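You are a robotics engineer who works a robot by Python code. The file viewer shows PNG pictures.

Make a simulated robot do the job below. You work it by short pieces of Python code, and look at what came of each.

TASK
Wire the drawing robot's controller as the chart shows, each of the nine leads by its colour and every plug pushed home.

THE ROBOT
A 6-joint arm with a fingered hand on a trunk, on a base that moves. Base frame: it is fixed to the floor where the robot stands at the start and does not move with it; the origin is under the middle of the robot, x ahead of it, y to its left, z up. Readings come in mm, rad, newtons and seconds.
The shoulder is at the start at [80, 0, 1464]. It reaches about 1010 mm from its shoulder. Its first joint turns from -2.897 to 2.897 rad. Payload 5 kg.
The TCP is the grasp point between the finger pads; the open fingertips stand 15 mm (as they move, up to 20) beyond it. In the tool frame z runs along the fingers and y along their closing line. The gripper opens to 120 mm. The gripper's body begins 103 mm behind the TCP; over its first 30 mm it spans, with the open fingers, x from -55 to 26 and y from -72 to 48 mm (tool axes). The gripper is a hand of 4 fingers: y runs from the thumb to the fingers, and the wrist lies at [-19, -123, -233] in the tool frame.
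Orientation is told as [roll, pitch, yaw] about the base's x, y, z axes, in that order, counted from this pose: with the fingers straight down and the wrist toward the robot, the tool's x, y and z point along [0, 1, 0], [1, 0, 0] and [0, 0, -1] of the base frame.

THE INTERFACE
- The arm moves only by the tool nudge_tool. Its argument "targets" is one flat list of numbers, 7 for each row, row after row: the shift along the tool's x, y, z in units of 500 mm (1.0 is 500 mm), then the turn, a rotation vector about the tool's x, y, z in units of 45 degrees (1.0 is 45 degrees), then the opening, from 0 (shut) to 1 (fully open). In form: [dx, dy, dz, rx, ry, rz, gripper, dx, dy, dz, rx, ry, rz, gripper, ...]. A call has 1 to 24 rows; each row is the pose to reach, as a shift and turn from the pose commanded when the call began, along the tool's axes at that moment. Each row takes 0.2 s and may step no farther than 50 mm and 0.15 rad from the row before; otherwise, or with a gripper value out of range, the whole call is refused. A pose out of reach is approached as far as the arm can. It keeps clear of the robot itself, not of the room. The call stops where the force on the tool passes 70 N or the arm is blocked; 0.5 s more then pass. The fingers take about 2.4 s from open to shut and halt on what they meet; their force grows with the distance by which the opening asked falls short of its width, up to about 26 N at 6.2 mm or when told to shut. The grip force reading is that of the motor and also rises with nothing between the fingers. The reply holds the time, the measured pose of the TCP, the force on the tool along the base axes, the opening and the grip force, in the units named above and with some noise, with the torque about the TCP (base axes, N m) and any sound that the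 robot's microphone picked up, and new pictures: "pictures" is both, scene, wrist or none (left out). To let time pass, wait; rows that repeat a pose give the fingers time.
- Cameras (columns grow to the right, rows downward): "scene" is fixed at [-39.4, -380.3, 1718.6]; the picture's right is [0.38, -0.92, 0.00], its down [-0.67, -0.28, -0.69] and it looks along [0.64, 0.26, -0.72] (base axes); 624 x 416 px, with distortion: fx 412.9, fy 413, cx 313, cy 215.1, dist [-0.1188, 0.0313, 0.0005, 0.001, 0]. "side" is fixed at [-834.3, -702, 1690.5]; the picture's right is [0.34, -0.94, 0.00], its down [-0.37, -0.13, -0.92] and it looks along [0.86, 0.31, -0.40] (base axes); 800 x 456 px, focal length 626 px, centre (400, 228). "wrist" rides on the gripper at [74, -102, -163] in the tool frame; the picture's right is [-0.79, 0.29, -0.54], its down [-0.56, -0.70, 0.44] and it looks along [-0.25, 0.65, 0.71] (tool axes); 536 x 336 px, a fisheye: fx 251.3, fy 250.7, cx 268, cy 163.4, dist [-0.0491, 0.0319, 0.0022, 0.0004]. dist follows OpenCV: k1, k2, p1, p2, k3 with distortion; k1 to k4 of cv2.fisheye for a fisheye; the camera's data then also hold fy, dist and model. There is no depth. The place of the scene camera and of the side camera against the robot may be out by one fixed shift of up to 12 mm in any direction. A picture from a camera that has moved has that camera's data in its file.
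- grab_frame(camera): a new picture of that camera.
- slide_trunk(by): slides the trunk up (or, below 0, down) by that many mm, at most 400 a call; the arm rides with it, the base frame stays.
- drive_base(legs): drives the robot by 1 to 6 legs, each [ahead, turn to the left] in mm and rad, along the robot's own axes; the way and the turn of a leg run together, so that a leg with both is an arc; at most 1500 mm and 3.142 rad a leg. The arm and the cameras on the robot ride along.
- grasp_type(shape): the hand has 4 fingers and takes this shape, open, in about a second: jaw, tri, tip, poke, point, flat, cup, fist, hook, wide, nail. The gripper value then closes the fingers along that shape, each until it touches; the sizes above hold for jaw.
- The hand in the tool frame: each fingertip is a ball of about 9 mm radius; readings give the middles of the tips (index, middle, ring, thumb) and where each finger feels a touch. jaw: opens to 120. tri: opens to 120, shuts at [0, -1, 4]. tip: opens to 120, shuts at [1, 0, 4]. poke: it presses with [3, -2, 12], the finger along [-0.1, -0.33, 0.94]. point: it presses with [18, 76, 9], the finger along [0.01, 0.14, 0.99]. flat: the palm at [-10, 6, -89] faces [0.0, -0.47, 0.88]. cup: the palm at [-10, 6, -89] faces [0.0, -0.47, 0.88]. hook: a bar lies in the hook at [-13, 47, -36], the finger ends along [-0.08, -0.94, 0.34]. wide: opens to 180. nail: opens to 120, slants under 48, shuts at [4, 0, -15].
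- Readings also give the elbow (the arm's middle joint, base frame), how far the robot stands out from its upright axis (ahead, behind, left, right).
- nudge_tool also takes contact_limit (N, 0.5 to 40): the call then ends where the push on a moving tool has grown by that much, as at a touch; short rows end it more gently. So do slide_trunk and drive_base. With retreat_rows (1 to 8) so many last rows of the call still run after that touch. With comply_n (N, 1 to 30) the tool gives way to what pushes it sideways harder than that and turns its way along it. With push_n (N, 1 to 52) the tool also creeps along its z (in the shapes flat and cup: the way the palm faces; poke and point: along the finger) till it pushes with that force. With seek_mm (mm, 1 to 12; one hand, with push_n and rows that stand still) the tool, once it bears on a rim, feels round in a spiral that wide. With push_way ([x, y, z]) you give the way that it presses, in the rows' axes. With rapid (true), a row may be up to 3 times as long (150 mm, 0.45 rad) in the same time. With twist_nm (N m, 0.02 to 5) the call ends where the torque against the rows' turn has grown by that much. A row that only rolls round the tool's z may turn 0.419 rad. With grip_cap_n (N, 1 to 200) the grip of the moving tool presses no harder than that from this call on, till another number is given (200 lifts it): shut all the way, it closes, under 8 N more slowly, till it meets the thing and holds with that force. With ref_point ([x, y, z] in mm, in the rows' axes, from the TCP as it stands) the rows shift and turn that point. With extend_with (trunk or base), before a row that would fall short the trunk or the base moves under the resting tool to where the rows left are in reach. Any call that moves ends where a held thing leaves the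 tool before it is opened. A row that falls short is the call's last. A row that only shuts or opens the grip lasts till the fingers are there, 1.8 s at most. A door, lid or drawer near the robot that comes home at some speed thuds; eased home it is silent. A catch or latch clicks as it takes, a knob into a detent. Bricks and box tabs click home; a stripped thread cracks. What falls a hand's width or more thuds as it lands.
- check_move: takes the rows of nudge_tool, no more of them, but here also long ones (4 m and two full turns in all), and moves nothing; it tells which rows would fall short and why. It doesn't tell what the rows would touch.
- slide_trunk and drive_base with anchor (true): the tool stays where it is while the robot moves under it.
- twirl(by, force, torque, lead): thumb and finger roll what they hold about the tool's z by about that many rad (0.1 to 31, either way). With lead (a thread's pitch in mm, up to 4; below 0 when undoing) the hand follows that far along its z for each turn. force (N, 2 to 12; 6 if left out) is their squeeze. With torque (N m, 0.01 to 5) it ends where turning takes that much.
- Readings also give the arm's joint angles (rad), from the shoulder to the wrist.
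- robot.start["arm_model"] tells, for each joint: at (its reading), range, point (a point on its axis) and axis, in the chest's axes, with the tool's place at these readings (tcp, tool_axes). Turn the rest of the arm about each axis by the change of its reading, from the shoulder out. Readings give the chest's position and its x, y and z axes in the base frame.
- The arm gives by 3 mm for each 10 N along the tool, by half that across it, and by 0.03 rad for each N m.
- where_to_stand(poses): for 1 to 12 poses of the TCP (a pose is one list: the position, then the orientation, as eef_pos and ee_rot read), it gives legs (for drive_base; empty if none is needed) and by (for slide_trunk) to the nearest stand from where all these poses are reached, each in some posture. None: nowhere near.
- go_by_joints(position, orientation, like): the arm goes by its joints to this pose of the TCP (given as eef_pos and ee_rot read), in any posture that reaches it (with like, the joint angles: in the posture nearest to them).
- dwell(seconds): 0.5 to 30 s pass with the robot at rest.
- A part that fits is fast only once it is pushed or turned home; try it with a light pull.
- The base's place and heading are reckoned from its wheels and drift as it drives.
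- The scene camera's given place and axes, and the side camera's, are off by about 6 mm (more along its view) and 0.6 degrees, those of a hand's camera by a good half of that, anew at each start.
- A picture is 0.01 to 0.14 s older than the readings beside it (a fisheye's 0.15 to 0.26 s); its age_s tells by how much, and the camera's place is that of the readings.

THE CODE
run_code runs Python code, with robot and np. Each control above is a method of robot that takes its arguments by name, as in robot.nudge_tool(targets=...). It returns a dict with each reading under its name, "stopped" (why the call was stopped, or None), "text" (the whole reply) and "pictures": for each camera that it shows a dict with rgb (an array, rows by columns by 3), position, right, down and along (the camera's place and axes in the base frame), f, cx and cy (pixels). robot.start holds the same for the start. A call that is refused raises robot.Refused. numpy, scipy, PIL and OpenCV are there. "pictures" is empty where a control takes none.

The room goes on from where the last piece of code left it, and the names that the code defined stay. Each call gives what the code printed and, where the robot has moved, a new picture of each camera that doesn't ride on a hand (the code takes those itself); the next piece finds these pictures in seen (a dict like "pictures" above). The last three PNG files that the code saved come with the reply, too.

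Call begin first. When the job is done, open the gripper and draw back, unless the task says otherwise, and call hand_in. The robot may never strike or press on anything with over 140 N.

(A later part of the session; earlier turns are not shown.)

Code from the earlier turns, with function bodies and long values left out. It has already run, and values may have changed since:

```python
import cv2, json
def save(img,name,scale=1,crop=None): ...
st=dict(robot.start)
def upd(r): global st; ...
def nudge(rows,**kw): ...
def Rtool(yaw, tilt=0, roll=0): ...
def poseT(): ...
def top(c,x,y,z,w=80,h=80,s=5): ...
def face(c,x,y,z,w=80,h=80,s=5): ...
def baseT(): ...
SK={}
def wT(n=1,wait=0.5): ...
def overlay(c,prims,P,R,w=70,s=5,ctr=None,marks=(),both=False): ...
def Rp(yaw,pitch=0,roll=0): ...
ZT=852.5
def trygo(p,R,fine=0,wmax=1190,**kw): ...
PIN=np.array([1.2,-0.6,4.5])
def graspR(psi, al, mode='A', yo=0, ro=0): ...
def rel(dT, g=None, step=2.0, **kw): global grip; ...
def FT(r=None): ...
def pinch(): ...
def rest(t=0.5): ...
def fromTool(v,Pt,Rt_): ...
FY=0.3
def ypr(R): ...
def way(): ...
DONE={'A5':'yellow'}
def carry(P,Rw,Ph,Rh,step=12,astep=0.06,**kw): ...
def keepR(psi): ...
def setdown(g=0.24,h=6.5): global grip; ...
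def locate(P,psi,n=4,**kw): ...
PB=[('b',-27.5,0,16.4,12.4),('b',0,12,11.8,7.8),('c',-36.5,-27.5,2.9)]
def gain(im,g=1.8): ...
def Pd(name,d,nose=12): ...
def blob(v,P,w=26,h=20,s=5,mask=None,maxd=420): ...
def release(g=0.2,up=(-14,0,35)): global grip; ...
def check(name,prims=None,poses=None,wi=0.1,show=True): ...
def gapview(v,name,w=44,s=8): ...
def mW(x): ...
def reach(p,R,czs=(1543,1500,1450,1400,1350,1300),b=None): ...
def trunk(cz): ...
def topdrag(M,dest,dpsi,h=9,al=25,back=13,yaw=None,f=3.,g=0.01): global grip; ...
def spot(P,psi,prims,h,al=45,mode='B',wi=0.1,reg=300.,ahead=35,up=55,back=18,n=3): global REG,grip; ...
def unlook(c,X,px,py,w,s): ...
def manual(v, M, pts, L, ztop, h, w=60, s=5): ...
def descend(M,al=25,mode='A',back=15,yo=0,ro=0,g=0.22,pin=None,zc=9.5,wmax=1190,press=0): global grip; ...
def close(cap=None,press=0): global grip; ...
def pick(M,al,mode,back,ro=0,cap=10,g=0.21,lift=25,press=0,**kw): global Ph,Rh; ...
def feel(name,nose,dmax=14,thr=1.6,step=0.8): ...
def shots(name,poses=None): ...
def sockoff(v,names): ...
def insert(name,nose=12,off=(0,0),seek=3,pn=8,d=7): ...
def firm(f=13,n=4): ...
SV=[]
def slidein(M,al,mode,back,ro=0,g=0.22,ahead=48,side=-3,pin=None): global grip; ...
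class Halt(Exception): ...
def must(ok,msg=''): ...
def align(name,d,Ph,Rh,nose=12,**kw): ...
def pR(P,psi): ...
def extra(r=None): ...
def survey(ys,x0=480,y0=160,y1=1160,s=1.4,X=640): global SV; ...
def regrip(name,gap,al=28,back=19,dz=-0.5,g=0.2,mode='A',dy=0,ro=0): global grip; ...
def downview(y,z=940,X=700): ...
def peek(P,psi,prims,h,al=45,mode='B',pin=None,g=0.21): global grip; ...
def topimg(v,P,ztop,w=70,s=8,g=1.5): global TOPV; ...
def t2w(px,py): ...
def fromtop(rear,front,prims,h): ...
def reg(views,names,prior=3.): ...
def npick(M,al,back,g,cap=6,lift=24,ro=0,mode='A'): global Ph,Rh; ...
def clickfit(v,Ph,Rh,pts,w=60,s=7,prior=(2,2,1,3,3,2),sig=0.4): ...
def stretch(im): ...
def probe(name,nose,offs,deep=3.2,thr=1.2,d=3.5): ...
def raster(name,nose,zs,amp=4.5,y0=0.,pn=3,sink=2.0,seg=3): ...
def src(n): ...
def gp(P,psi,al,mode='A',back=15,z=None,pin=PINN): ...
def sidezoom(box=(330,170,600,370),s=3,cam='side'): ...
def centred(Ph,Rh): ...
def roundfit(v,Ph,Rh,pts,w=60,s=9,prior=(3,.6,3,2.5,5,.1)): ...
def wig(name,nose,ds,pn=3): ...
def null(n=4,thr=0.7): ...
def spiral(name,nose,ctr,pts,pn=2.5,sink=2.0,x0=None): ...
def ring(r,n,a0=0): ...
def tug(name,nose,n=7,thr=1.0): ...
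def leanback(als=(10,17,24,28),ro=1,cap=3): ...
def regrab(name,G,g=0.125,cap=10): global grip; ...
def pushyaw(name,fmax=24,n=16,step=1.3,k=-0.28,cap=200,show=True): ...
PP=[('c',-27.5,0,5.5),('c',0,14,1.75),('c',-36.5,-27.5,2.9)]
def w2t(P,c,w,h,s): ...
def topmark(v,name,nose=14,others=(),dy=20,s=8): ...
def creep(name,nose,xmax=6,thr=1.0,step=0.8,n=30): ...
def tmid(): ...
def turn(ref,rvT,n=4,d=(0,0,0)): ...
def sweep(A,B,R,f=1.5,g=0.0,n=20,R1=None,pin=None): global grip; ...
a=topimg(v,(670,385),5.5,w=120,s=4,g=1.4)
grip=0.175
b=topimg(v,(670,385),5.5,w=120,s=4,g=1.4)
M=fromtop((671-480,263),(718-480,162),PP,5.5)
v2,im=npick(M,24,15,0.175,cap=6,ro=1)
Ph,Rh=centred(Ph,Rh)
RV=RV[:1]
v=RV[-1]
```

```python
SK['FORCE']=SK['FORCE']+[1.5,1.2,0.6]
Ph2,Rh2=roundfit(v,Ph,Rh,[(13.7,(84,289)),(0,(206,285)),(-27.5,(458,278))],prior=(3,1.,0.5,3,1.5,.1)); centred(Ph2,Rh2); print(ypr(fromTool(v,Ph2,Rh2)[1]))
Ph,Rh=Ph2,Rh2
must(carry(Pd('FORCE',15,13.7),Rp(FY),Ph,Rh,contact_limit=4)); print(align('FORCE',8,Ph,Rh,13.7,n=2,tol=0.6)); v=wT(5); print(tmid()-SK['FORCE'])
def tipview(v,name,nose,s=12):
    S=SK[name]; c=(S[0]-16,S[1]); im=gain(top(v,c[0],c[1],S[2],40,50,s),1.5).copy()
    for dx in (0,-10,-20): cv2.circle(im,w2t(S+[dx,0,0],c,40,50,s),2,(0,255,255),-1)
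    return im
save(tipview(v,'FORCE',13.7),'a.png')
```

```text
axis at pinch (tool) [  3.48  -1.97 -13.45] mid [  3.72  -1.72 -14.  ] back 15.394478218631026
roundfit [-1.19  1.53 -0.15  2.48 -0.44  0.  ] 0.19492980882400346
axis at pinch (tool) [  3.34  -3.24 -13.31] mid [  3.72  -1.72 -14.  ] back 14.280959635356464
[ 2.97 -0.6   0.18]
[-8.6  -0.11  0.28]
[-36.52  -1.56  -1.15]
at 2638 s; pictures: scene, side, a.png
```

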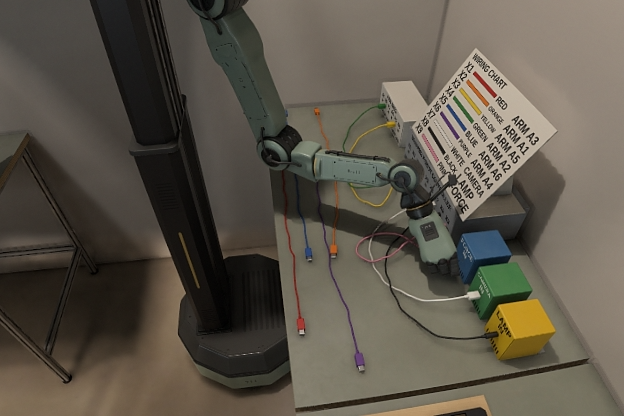

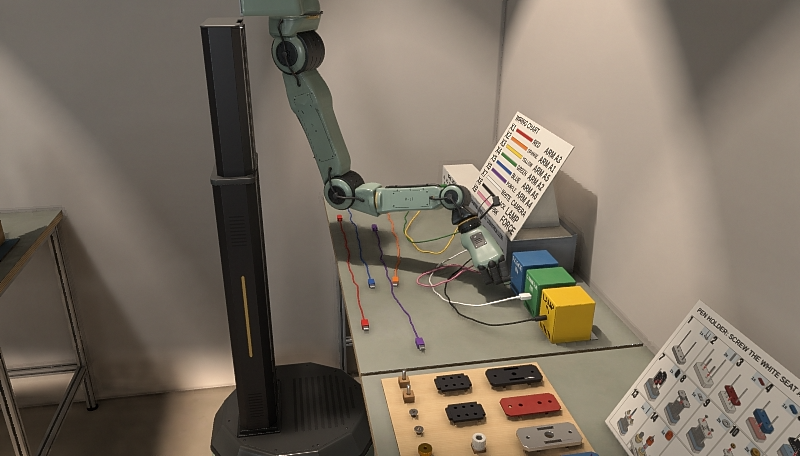

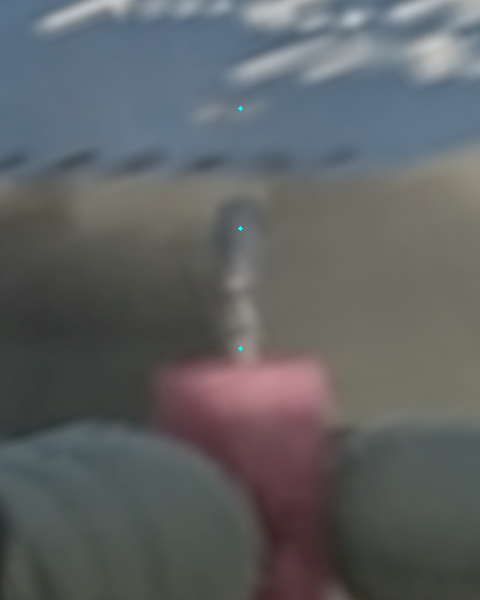

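```python
rel([4,0.8,0.3],step=1.5); e,F=creep('FORCE',13.7,xmax=7,thr=1.0); print(tmid()-SK['FORCE'],st.get('touch'))
v=wT(4); save(tipview(v,'FORCE',13.7),'a.png')
```

```text
(-1.3|0.1 -0.1 -0.1) (-1.4|-0.0 -0.0 -0.1) (2.1|0.5 -0.1 0.1) (2.8|0.3 0.1 -0.2) (2.8|0.3 -0.3 -0.2) (2.2|-1.0 0.1 -0.2) (2.9|-1.3 -0.3 0.4) [2.92 0.77 1.91] 5.6 2.6
[-24.82  -1.56   1.95] [[4.6, 4.6, -13.6], None, None, [2.9, -7.0, -13.3]]
at 2649 s; pictures: scene, side, a.png
```

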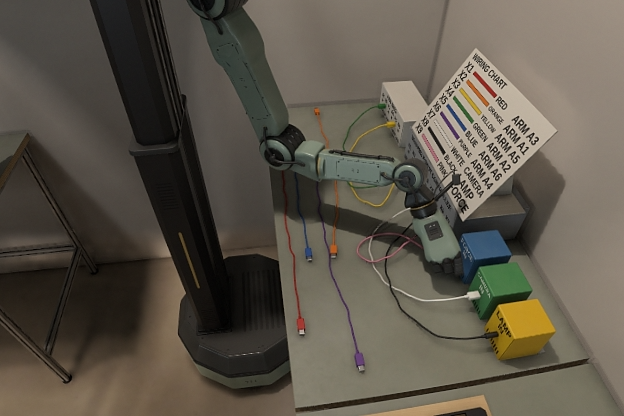

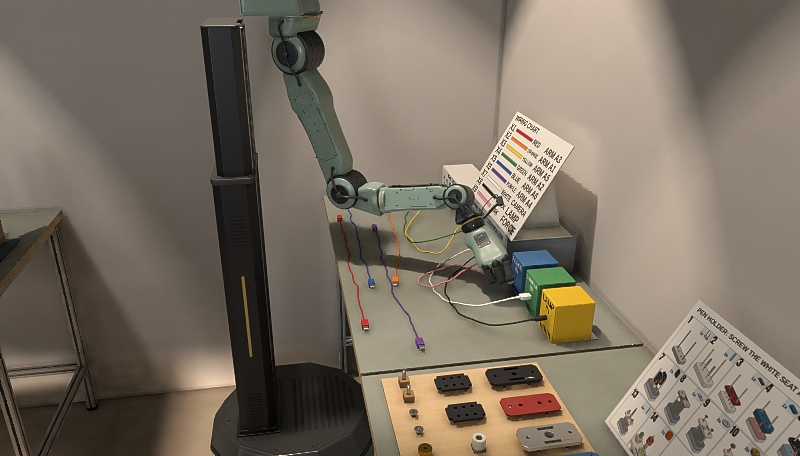

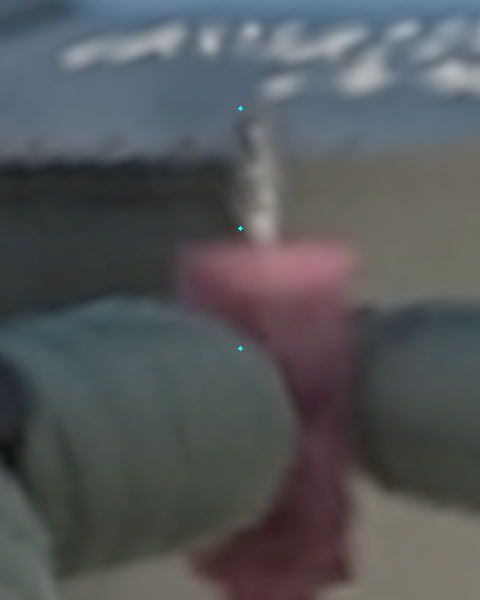

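```python
nudge([[0]*6+[0.]]*3,grip_cap_n=5.5); rest(); print(st['finger_gap'],st['gripper_force'],st.get('touch'),FT())
ims=[]
for d,pn in (((1.0,-0.7),2),((0.3,-0.5),3),((0,0.5),3.5)):
    dt=poseT()[1].T@np.array([0,*d]); n=3
    nudge([list(dt*min(j,n)/n/500)+[0,0,0,grip] for j in range(1,n+6)],push_n=pn,push_way=way()); rest(); print(tmid()-SK['FORCE'],FT(),st['finger_gap'],st['gripper_force'],st.get('touch'))
    ims.append(tipview(wT(3),'FORCE',13.7,s=9))
    if st['gripper_force']<3.5 and pn>=3: break
save(np.hstack(ims),'a.png')
```

```text
5.6 3.1 [[5.6, 3.9, -12.8], None, None, [3.3, -6.9, -13.1]] [-1.82 -0.18 -0.2 ]
[-24.85  -1.28   0.24] [-2.06 -0.01  0.09] 5.9 5.3 [[3.9, 4.2, -12.9], None, None, [2.0, -7.0, -13.4]]
[-23.94  -0.28  -0.57] [-2.64 -0.69 -0.04] 5.3 5.8 [[3.8, 4.6, -11.8], None, None, [2.3, -7.4, -13.5]]
[-23.45   0.33   0.56] [-3.3  -0.08  0.27] 5.0 5.2 [[4.1, 4.1, -12.6], None, None, [2.7, -7.3, -13.1]]
at 2659 s; pictures: scene, side, a.png
```

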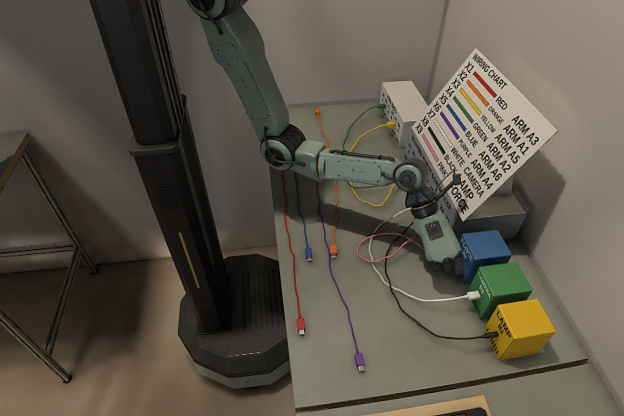

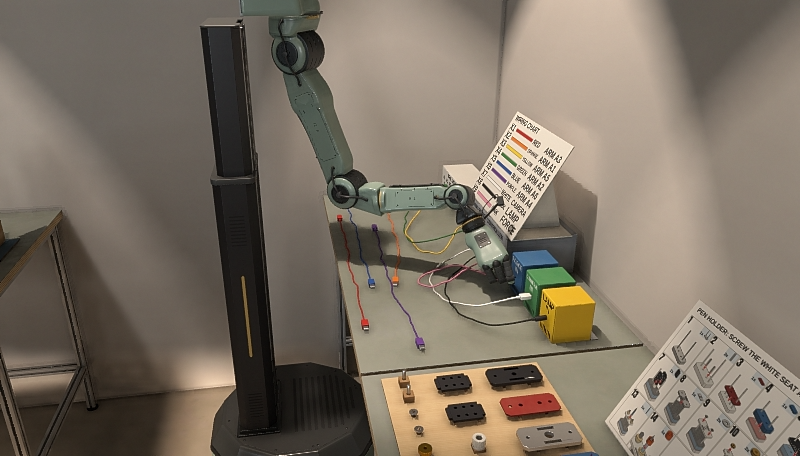

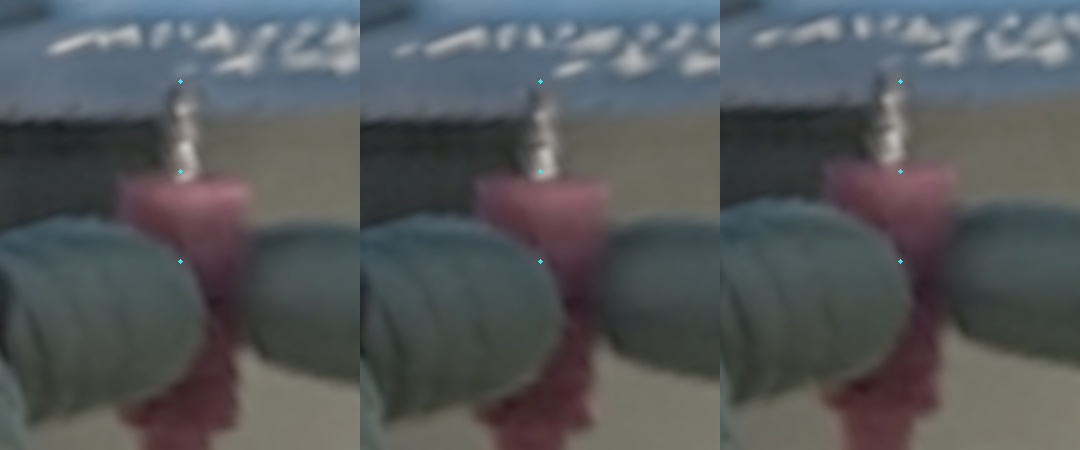

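```python
nudge([[0]*6+[0.]]*3,grip_cap_n=9); rest(); print(st['finger_gap'],st['gripper_force'],st.get('touch'),FT())
for i in range(7):
    F=FT(); rel([1.0,np.clip(F[1]*.2,-.4,.4),-0.25],step=0.6); rest(); tc=st.get('touch'); print(tmid()-SK['FORCE'],FT(),st['finger_gap'],st['gripper_force'],tc)
    if FT()[0]<-7 or st['gripper_force']<4 or not(tc and tc[0] and tc[3]) or (tc[0][2]+tc[3][2])/2>-10.3: break
save(tipview(wT(3),'FORCE',13.7,s=10),'a.png')
```

```text
3.6 8.8 [[3.3, 4.4, -10.7], None, None, [3.3, -6.9, -11.6]] [-2.76  0.01  0.5 ]
[-22.38  -0.05  -1.86] [-3.69 -0.08  0.58] 4.0 9.2 [[2.9, 3.6, -9.9], None, None, [3.6, -6.4, -11.7]]
[-22.35   1.    -2.43] [-4.56  0.19  1.32] 4.0 9.0 [[2.8, 3.7, -10.0], None, None, [3.2, -7.4, -13.2]]
[-22.69   0.28  -4.03] [-6.8   0.38  1.12] 4.1 8.6 [[1.3, 3.8, -10.4], None, None, [2.6, -7.1, -11.6]]
[-21.47  -0.94  -1.9 ] [-7.79 -0.68  0.88] 4.2 9.1 [[2.7, 3.9, -11.1], None, None, [1.8, -6.4, -12.9]]
at 2665 s; pictures: scene, side, a.png
```

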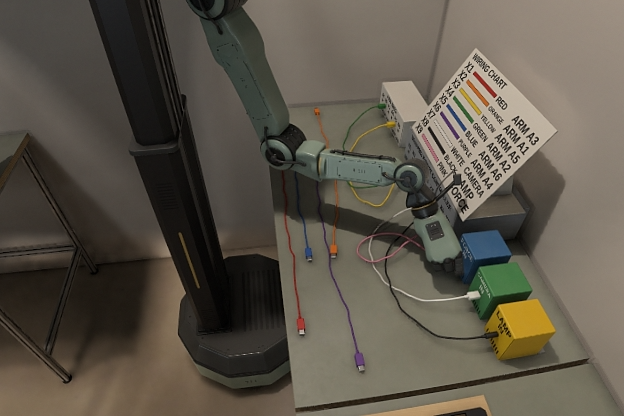

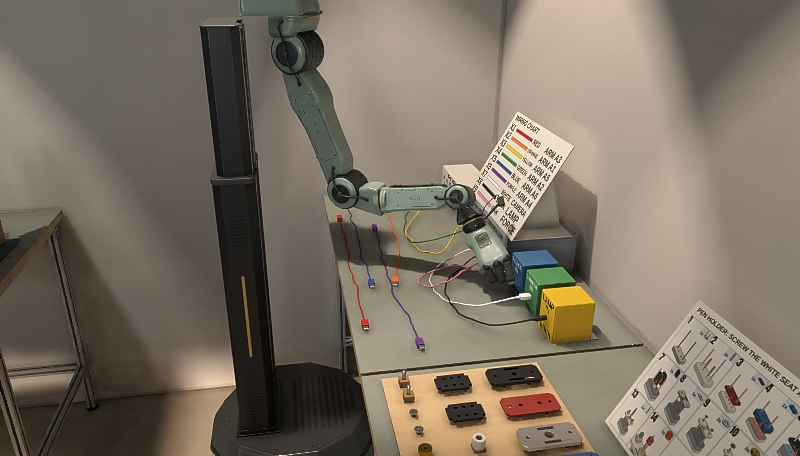

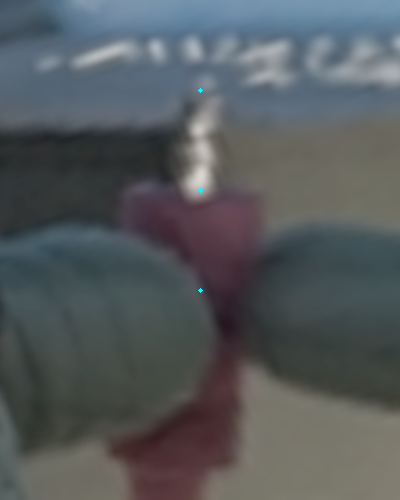

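```python
for i in range(6):
    if FT()[0]>-2.5: break
    rel([-1.,0,0],step=1); rest()
y=np.mean([pinch()[1],tmid()[1]]); S=SK['FORCE']
grip=0.125; nudge([[0]*6+[grip]]*2); rest(); ims=[tipview(wT(3),'FORCE',13.7,s=9)]
G=np.array([S[0]-27.5,y,S[2]-5.3])
for i in range(2):
    rel((G-pinch())*(1 if i==0 else .6),step=1.5,contact_limit=2.5); rest(); print(pinch()-G,FT(),st.get('touch'))
ims.append(tipview(wT(3),'FORCE',13.7,s=9))
grip=0.; nudge([[0]*6+[0.]]*4,grip_cap_n=10); rest(); print(st['finger_gap'],st['gripper_force'],st.get('touch'),FT(),tmid()-S)
ims.append(tipview(wT(3),'FORCE',13.7,s=9)); save(np.hstack(ims),'a.png')
```

```text
[-1.46  0.    0.27] [-0.13  0.43  0.12] None
[ 0.26 -0.4   0.37] [ 0.25  0.05 -0.03] None
7.1 9.6 [[5.2, 6.0, -15.7], None, None, [2.7, -6.0, -17.5]] [-0.36 -0.44 -0.21] [-28.04  -0.34  -3.64]
at 2678 s; pictures: scene, side, a.png
```

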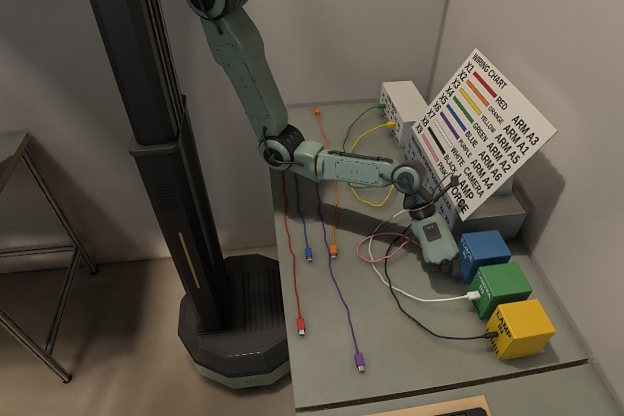

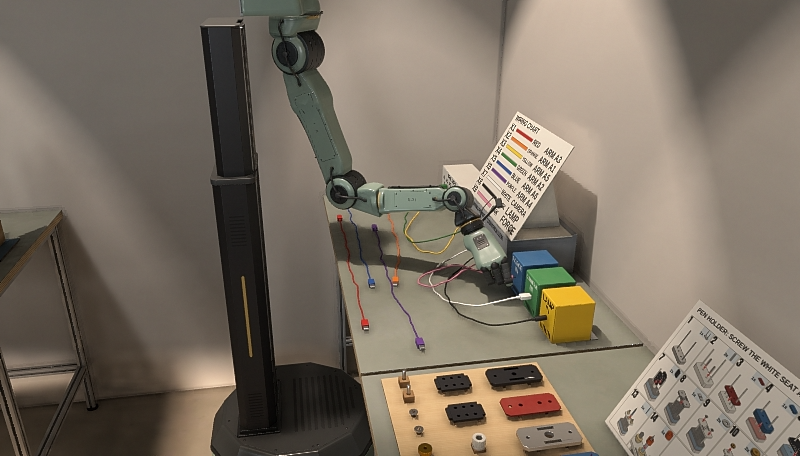

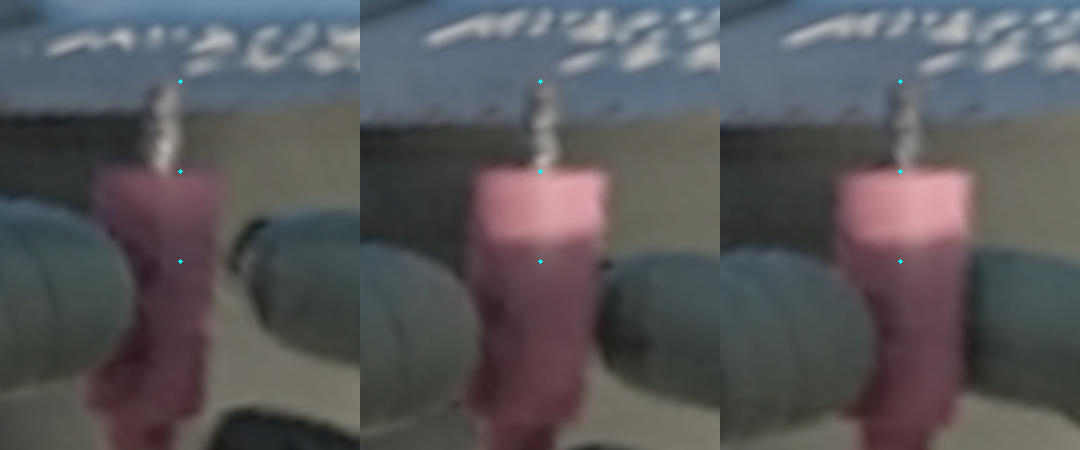

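```python
tip=np.array([S[0]+2,tmid()[1],S[2]])
for i in range(2):
    turn(tip,[0,3,0.5]); rest(); print(tmid()-S,FT(),st['finger_gap'],st['gripper_force'],st.get('touch'))
def pushyaw(name,fmax=24,n=16,step=1.3,k=-0.28,cap=200,show=True,kz=0.06):
    nudge([[0]*6+[grip]]*3,grip_cap_n=cap); rest(); p0=pinch(); y=0; ims=[]; sn=None
    for i in range(n):
        F=FT(); dy=k*max(0,-F[0])-y; dy=float(np.clip(dy,-1.2,0.3)); y+=dy
        p,R=poseT(); d=R.T@np.array([step,*np.clip(F[1:]*[0.06,kz],-.4,.4)]); rv=R.T@[0,0,np.radians(dy)]/(np.pi/4); pin=R.T@(pinch()-p)
        nudge([list(d*j/2/500)+list(rv*j/2)+[grip] for j in (1,2)],ref_point=[float(a) for a in pin]); e=extra(); rest(); e+=extra()
        print(pinch()-p0,FT(),round(y,1),st['finger_gap'],e)
        if any('snap' in l or 'click' in l for l in e) and sn is None: sn=i
        if show and i%3==2: ims.append(gain(top(wT(2),SK[name][0]-20,SK[name][1],901,40,60,6),1.9))
        if sn is not None and i>sn or FT()[0]<-fmax or pinch()[0]>SK[name][0]-11: break
    ims.append(gain(top(wT(2),SK[name][0]-20,SK[name][1],901,40,60,6),1.9)); save(np.hstack(ims),'a.png')
    return sn is not None
print(pushyaw('FORCE',fmax=22,n=20,k=-0.2,cap=200,kz=0.0)); print(tmid()-S,st.get('touch'))
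```

```text
[-27.96  -0.61  -1.09] [ 0.08 -0.7  -0.38] 7.0 10.0 [[5.8, 6.3, -16.2], None, None, [3.0, -6.7, -17.9]]
[-28.74   0.17   1.53] [-1.44 -0.57 -0.09] 7.1 9.7 [[5.8, 5.4, -16.5], None, None, [4.1, -6.8, -17.9]]
[-0.56  0.51 -0.62] [-2.55 -0.89 -0.31] -0.1 6.0 []
[ 1.49  1.64 -0.62] [-4.08 -1.53 -0.39] -0.5 6.0 []
[ 2.52 -0.76 -1.01] [-5.33 -1.24 -0.38] -0.8 6.0 []
[4.03 1.01 0.69] [-4.6  -1.68 -0.41] -1.0 6.0 []
[4.35 0.36 0.19] [-6.13 -1.07 -1.3 ] -0.9 6.0 []
[ 4.55  0.12 -0.31] [-6.83 -0.35 -1.31] -1.2 6.0 []
[ 4.99 -1.13 -2.18] [-7.87 -0.27 -1.03] -1.3 6.0 []
[ 6.47 -0.17 -1.53] [-10.27  -0.39  -0.97] -1.6 5.9 []
[ 7.98  0.89 -1.73] [-12.05   0.59  -1.3 ] -2.1 5.8 []
[ 8.44  0.6  -2.7 ] [-12.53  -0.13  -1.68] -2.5 5.8 []
[ 8.89  0.78 -2.74] [-14.12  -0.01  -2.58] -2.5 6.3 []
[11.69  1.37 -2.83] [-10.31   0.27  -1.6 ] -2.8 6.4 ['heard: snap']
[12.12  1.12 -1.93] [-12.46   1.15  -1.98] -2.5 6.4 []
True
[-17.1   -0.12  -0.48] [[5.4, 6.0, -15.7], None, None, [4.4, -6.2, -18.1]]
at 2699 s; pictures: scene, side, a.png
```

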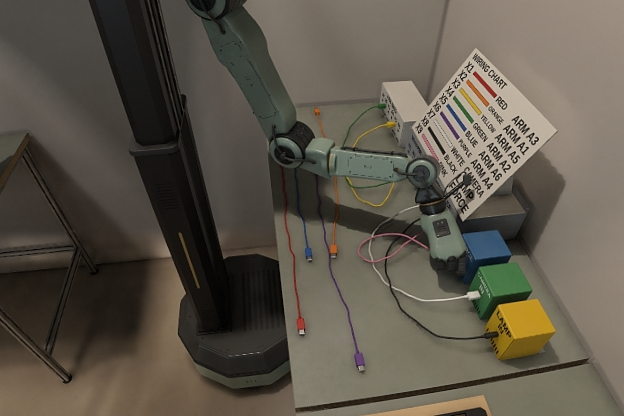

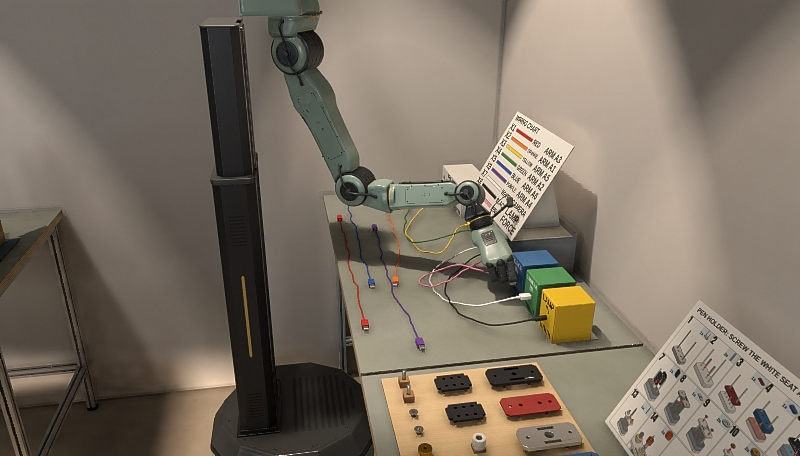

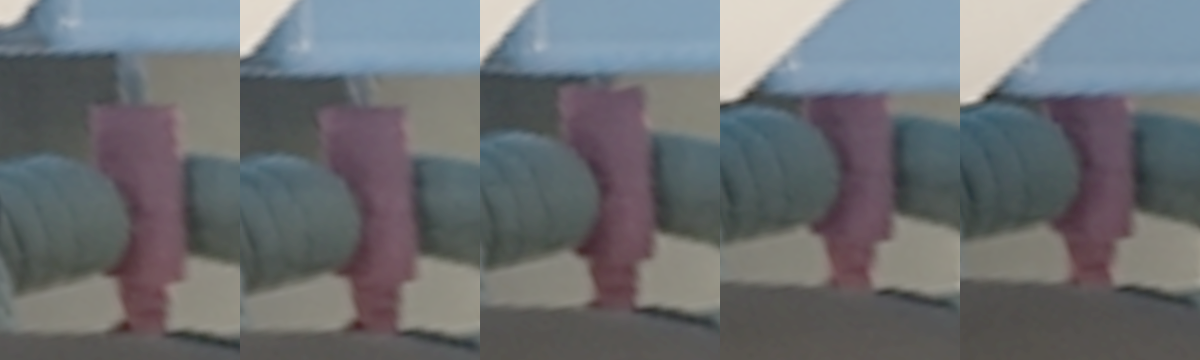

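```python
firm(16); release(g=0.16,up=(-22,0,35)); DONE['FORCE']='pink'
v=wT(4); save(tipview(v,'FORCE',13.7,s=9),'a.png')
rel([-30,0,45],step=8)
must(trygo([640,380,1000.],Rtool(-30,0,15))); trunk(1540); upd(robot.grasp_type(shape='tip')); grip=0.22
im=survey([330,480,630,780,930,1050],x0=380,y0=100,y1=1220,s=1.4,X=620); save(gain(im,1.3),'b.png'); print(baseT())
d=reg(SV,['A1','A3','A4','A6','X1','X2','X5','X6'])
```

```text
firm [-16.35  -0.87  -1.58] []
release at [-12.97  -0.23  -1.75]
trunk 1539.9 None [ 639.37  379.22 1000.8 ]
(np.float64(143.99372335972794), np.float64(740.7395005216086), np.float64(0.6853471015252097))
reg ['X5', 'X2', 'X5', 'X6', 'X1', 'X2', 'X5', 'X6', 'A3', 'A4', 'A6', 'X1', 'X2', 'A6'] [ 0.12  0.4  -0.65] sd [0.16 0.11 0.27] res 1.1580166341188942
at 2732 s; pictures: scene, side, a.png, b.png
```

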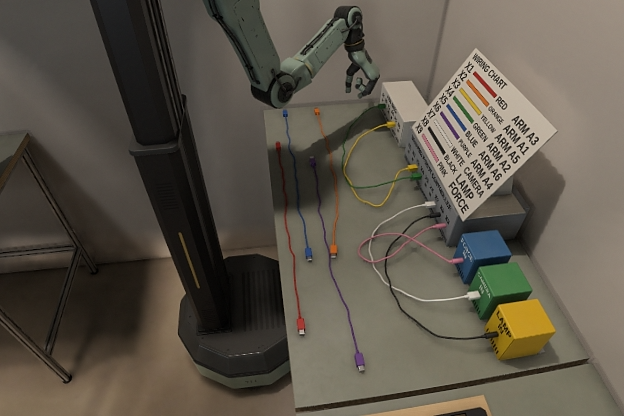

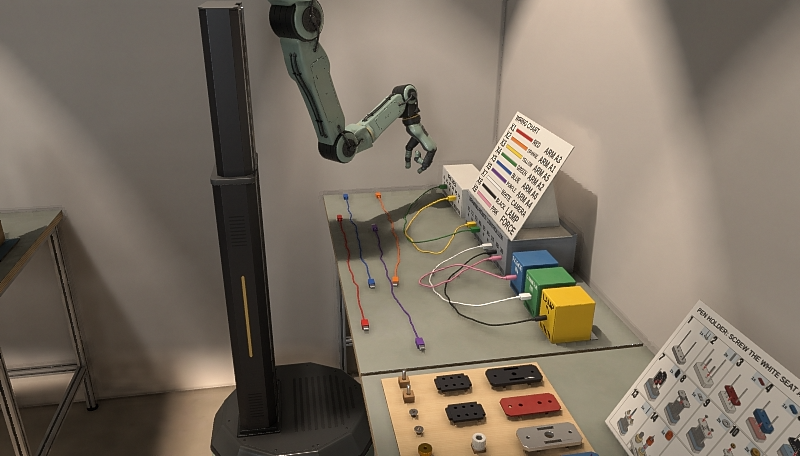

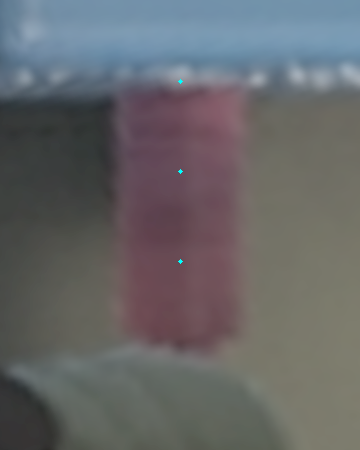

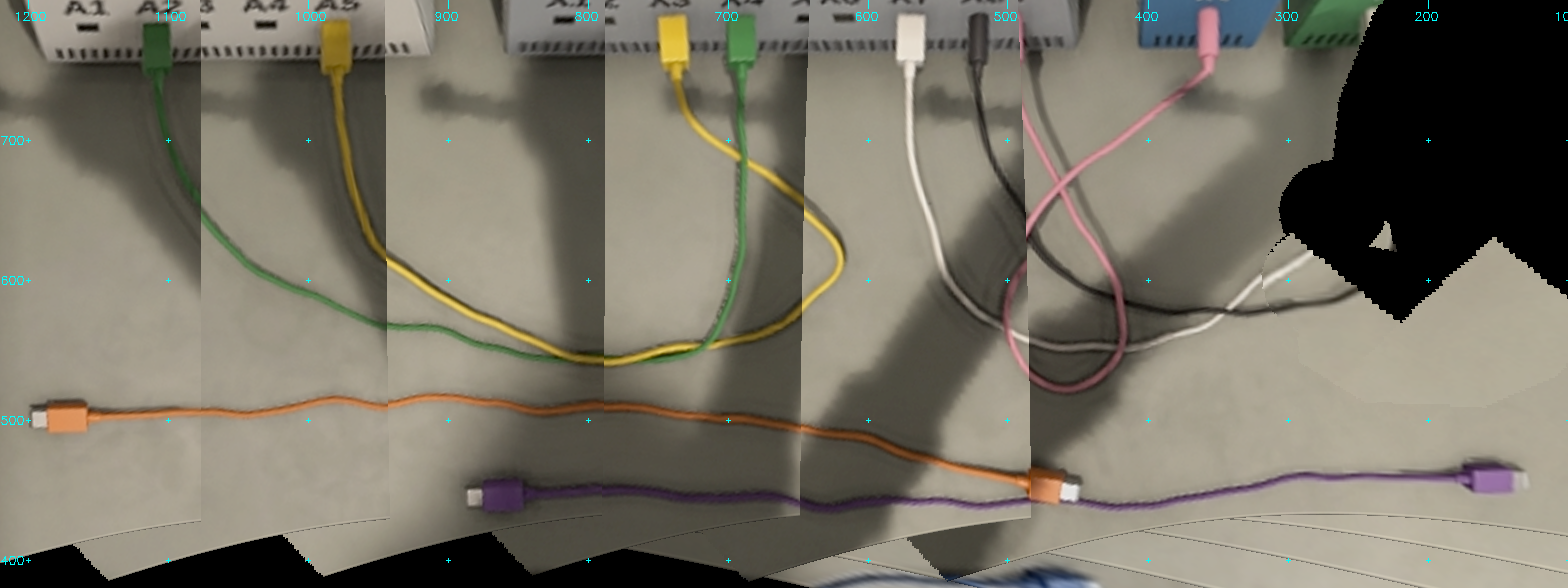

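```python
for k in SK: SK[k]=SK[k]+np.array([0.1,0.4,0])
must(trygo([540,1050,960.],graspR(70,25,'A')))
v,M,im=spot((502,1186),90,PB,6.3,25,'A'); save(im,'a.png'); save(gain(v['rgb'],1.2),'b.png',scale=2)
for h in (20,35,50,60,70): print(h,'A',reach(*gp((585,1095),h,25,pin=PIN),czs=(1540,)),(gp((585,1095),h,25,pin=PIN)[0]+graspR(h,25,'A')@[-19,-123,-233])[1],'B',reach(*gp((585,1095),h,45,'B',pin=PIN),czs=(1540,1480)))
```

```text
spot [ 502.88 1184.94   90.27] [15.9]
20 A ['0.36/137'] 1164.297379013585 B ['0.99/ 61', '0.79/ 53']
35 A ['0.52/117'] 1118.5889398328482 B ['0.65/ 85', '0.81/ 76']
50 A ['0.72/100'] 1071.2729533850693 B ['0.42/126', '0.58/116']
60 A ['0.87/ 90'] 1040.430369677328 B ['0.29/160', '0.45/149']
70 A ['0.98/ 81'] 1011.2458565733754 B ['0.16/197', '0.32/184']
at 2736 s; pictures: scene, side, a.png, b.png
```

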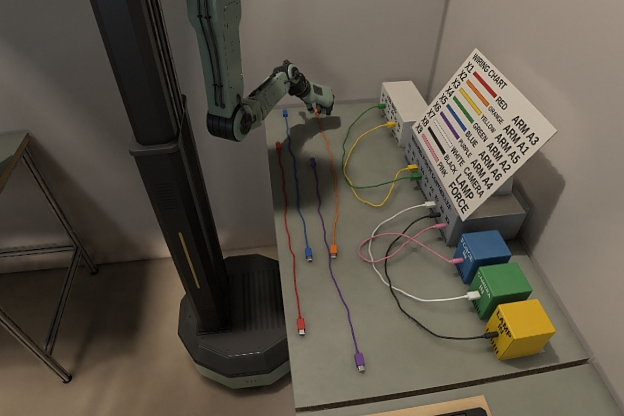

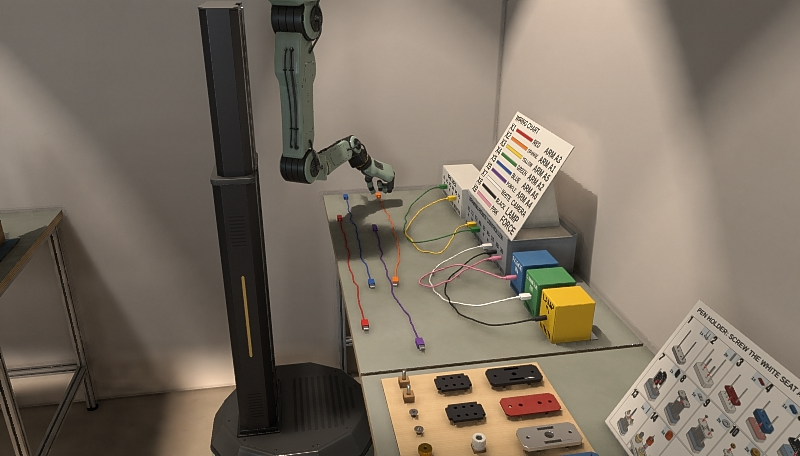

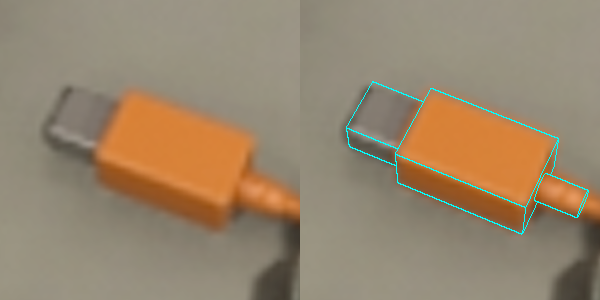

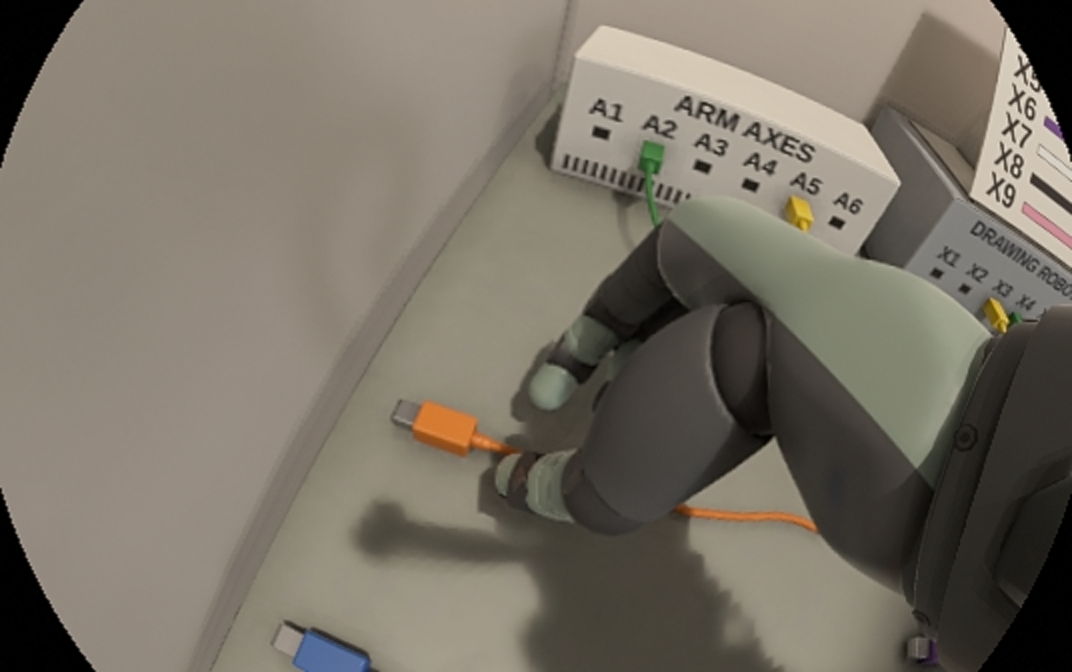

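```python
v2,im=pick(M,25,'A',16,-1.5,cap=11,g=0.22); must(v2 is not None); save(im,'a.png')
must(st['finger_gap']>10)
must(carry([560,1140,ZT+30],Rp(65),Ph,Rh,contact_limit=6)); must(carry([600,1118,ZT+25],Rp(35),Ph,Rh,contact_limit=6))
P,h=setdown(g=0.26); print(P,h)
rel([-15,-10,30],step=6); v=wT(3); x,rms,M=locate(P[:2],h+10,views=[v],prims=PB,h=6.3,wi=0.1); print(x,rms); save(gain(overlay(v,*M,both=True,w=80),1.3),'b.png')
```

```text
down [-1.28  1.47  1.34] [(867.6, 0.16), (867.3, 2.53)] [-0.71  0.41  1.3 ] tip z 11.000083426151605 10.683499200079495
gripped 12.1 4.9 [-0.15  0.46  0.49] [[3.2, 7.6, 5.0], None, None, [0.5, -10.6, 3.7]] []
lifted 12.1 5.0 [[2.2, 7.5, 4.8], None, None, [0.2, -9.5, 3.8]]
set [ 586.31 1113.23  863.3 ] (866.1, 2.29)
[ 599.22 1119.3   857.71] 34.86914486380756
[ 589.96 1125.75   48.39] [30.8]
at 2776 s; pictures: scene, side, a.png, b.png
```

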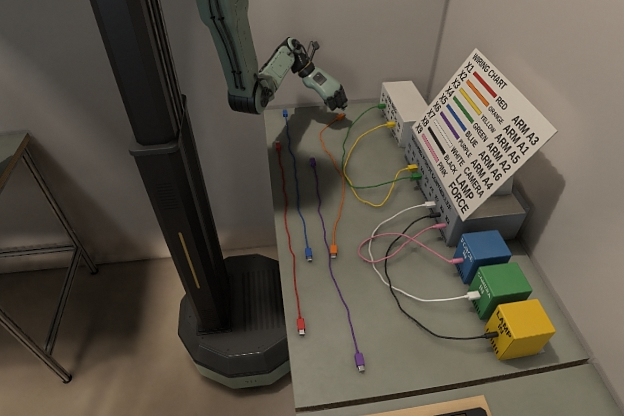

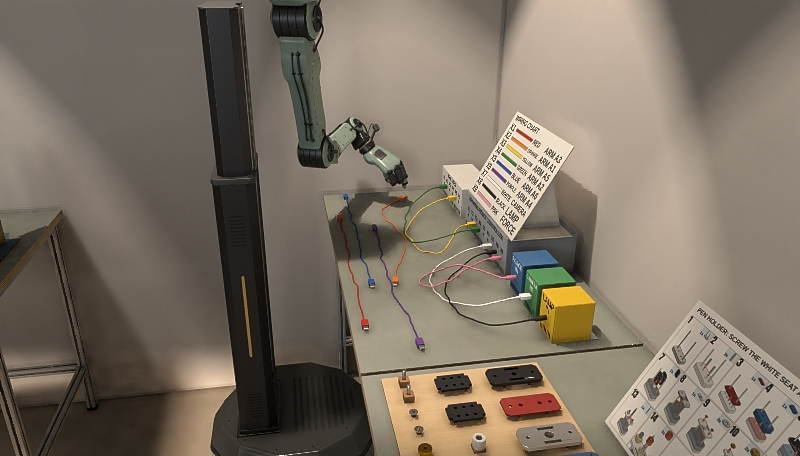

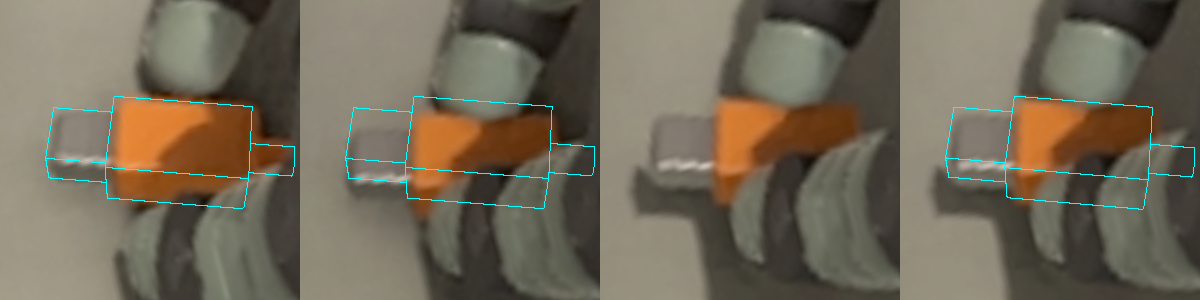

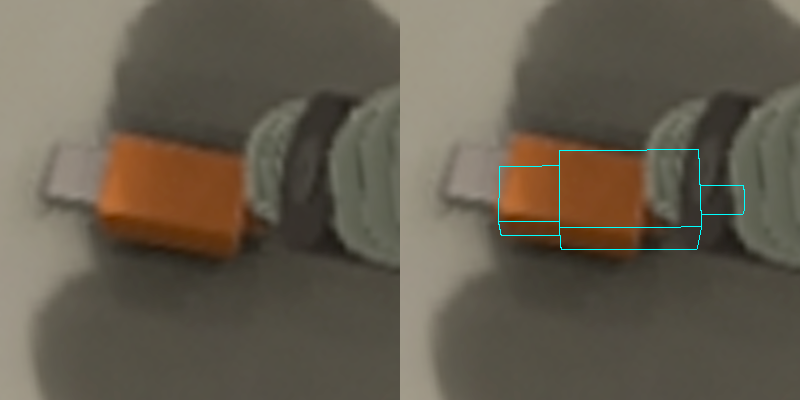

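```python
def toB_mode(Y=1000,X=670,z=1010):
    must(trygo([X,Y,z],Rtool(-20,10))); must(trygo([X,Y,z],Rtool(45,-15))); must(trygo([X,Y,z],Rtool(90,-35)))
def toA_mode(Y=1000,X=670,z=1010):
    must(trygo([X,Y,z],Rtool(70,-20))); must(trygo([X,Y,z],Rtool(10,0))); must(trygo([X,Y,z],Rtool(-30,15)))
grip=0.22; toB_mode()
v,M,im=spot((600,1130),42,PB,6.3,45,'B'); must(v is not None); save(im,'a.png'); save(gain(v['rgb'],1.2),'b.png',scale=2); print(sockoff(v,['A1','A3','A4']))
```

```text
spot [ 597.64 1127.47   35.8 ] [18.2]
None
at 2786 s; pictures: scene, side, a.png, b.png
```

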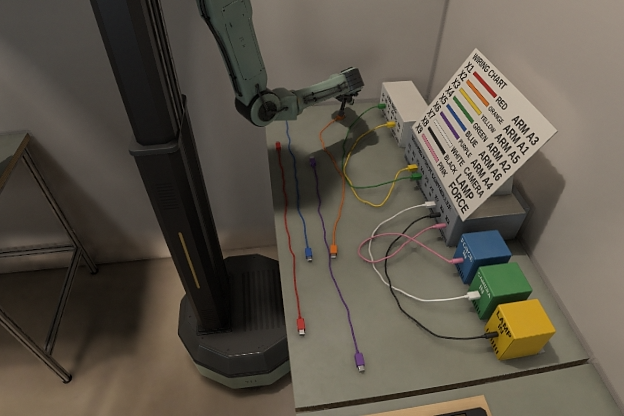

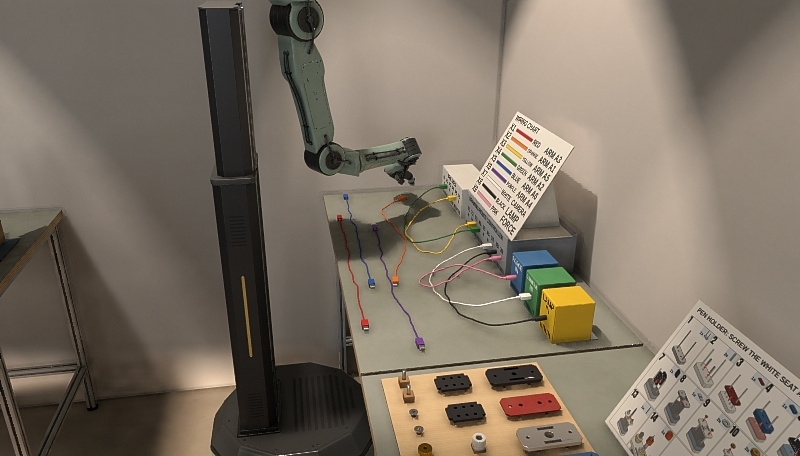

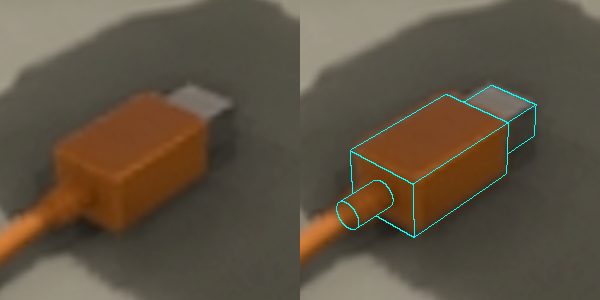

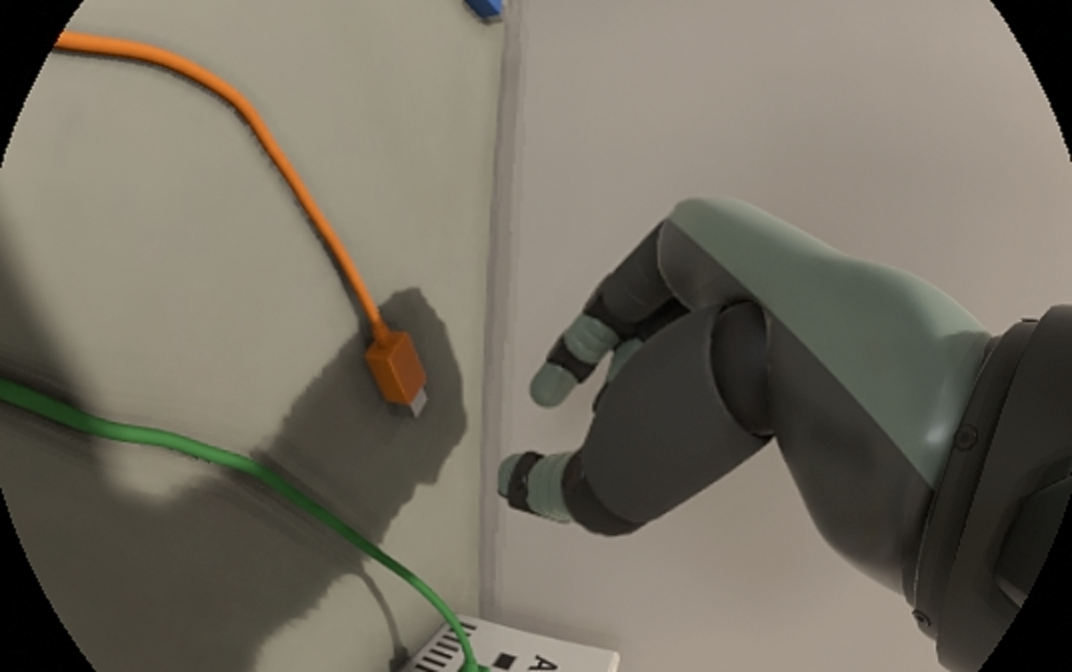

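```python
v2,im=pick(M,45,'B',17.5,3,cap=11,g=0.22); must(v2 is not None); save(im,'a.png'); must(st['finger_gap']>10)
must(carry([660,1140,ZT+62],Rp(15),Ph,Rh,contact_limit=6)); v=wT(3); print(sockoff(v,['A1','A3','A4']))
must(carry(Pd('A1',45)+[0,0,8],Rp(FY),Ph,Rh,contact_limit=6)); must(carry(Pd('A1',22),Rp(FY),Ph,Rh,contact_limit=4)); rest(); print(FT(),st['finger_gap'],st['gripper_force'],st.get('touch'))
v=wT(4); print(sockoff(v,['A1','A3','A4'])); save(gain(v['rgb'],1.3),'b.png',scale=2); save(gain(overlay(v,PB,*fromTool(v,Ph,Rh),w=60,s=8,both=True),1.5),'c.png')
```

```text
down [ 1.95 -0.42  1.43] [(864.6, 0.46), (864.1, 1.86)] [0.36 0.48 1.28] tip z 10.772222868835343 11.089213350543673
gripped 15.1 11.1 [ 0.04 -0.41 -0.17] [[1.8, 8.9, 4.3], None, None, [1.8, -7.8, 2.5]] []
lifted 15.2 11.3 [[1.9, 9.0, 4.2], None, None, [1.7, -8.3, 3.9]]
  A1 [ 0.   -0.23  1.12]
[ 0.   -0.23  1.12]
[ 0.08 -0.26  0.15] 13.9 10.9 [[1.9, 9.1, 3.9], None, None, [0.5, -7.6, 3.7]]
  A3 [ 0.   -0.78 -0.53]
[ 0.   -0.78 -0.53]
at 2821 s; pictures: scene, side, a.png, b.png, c.png
```

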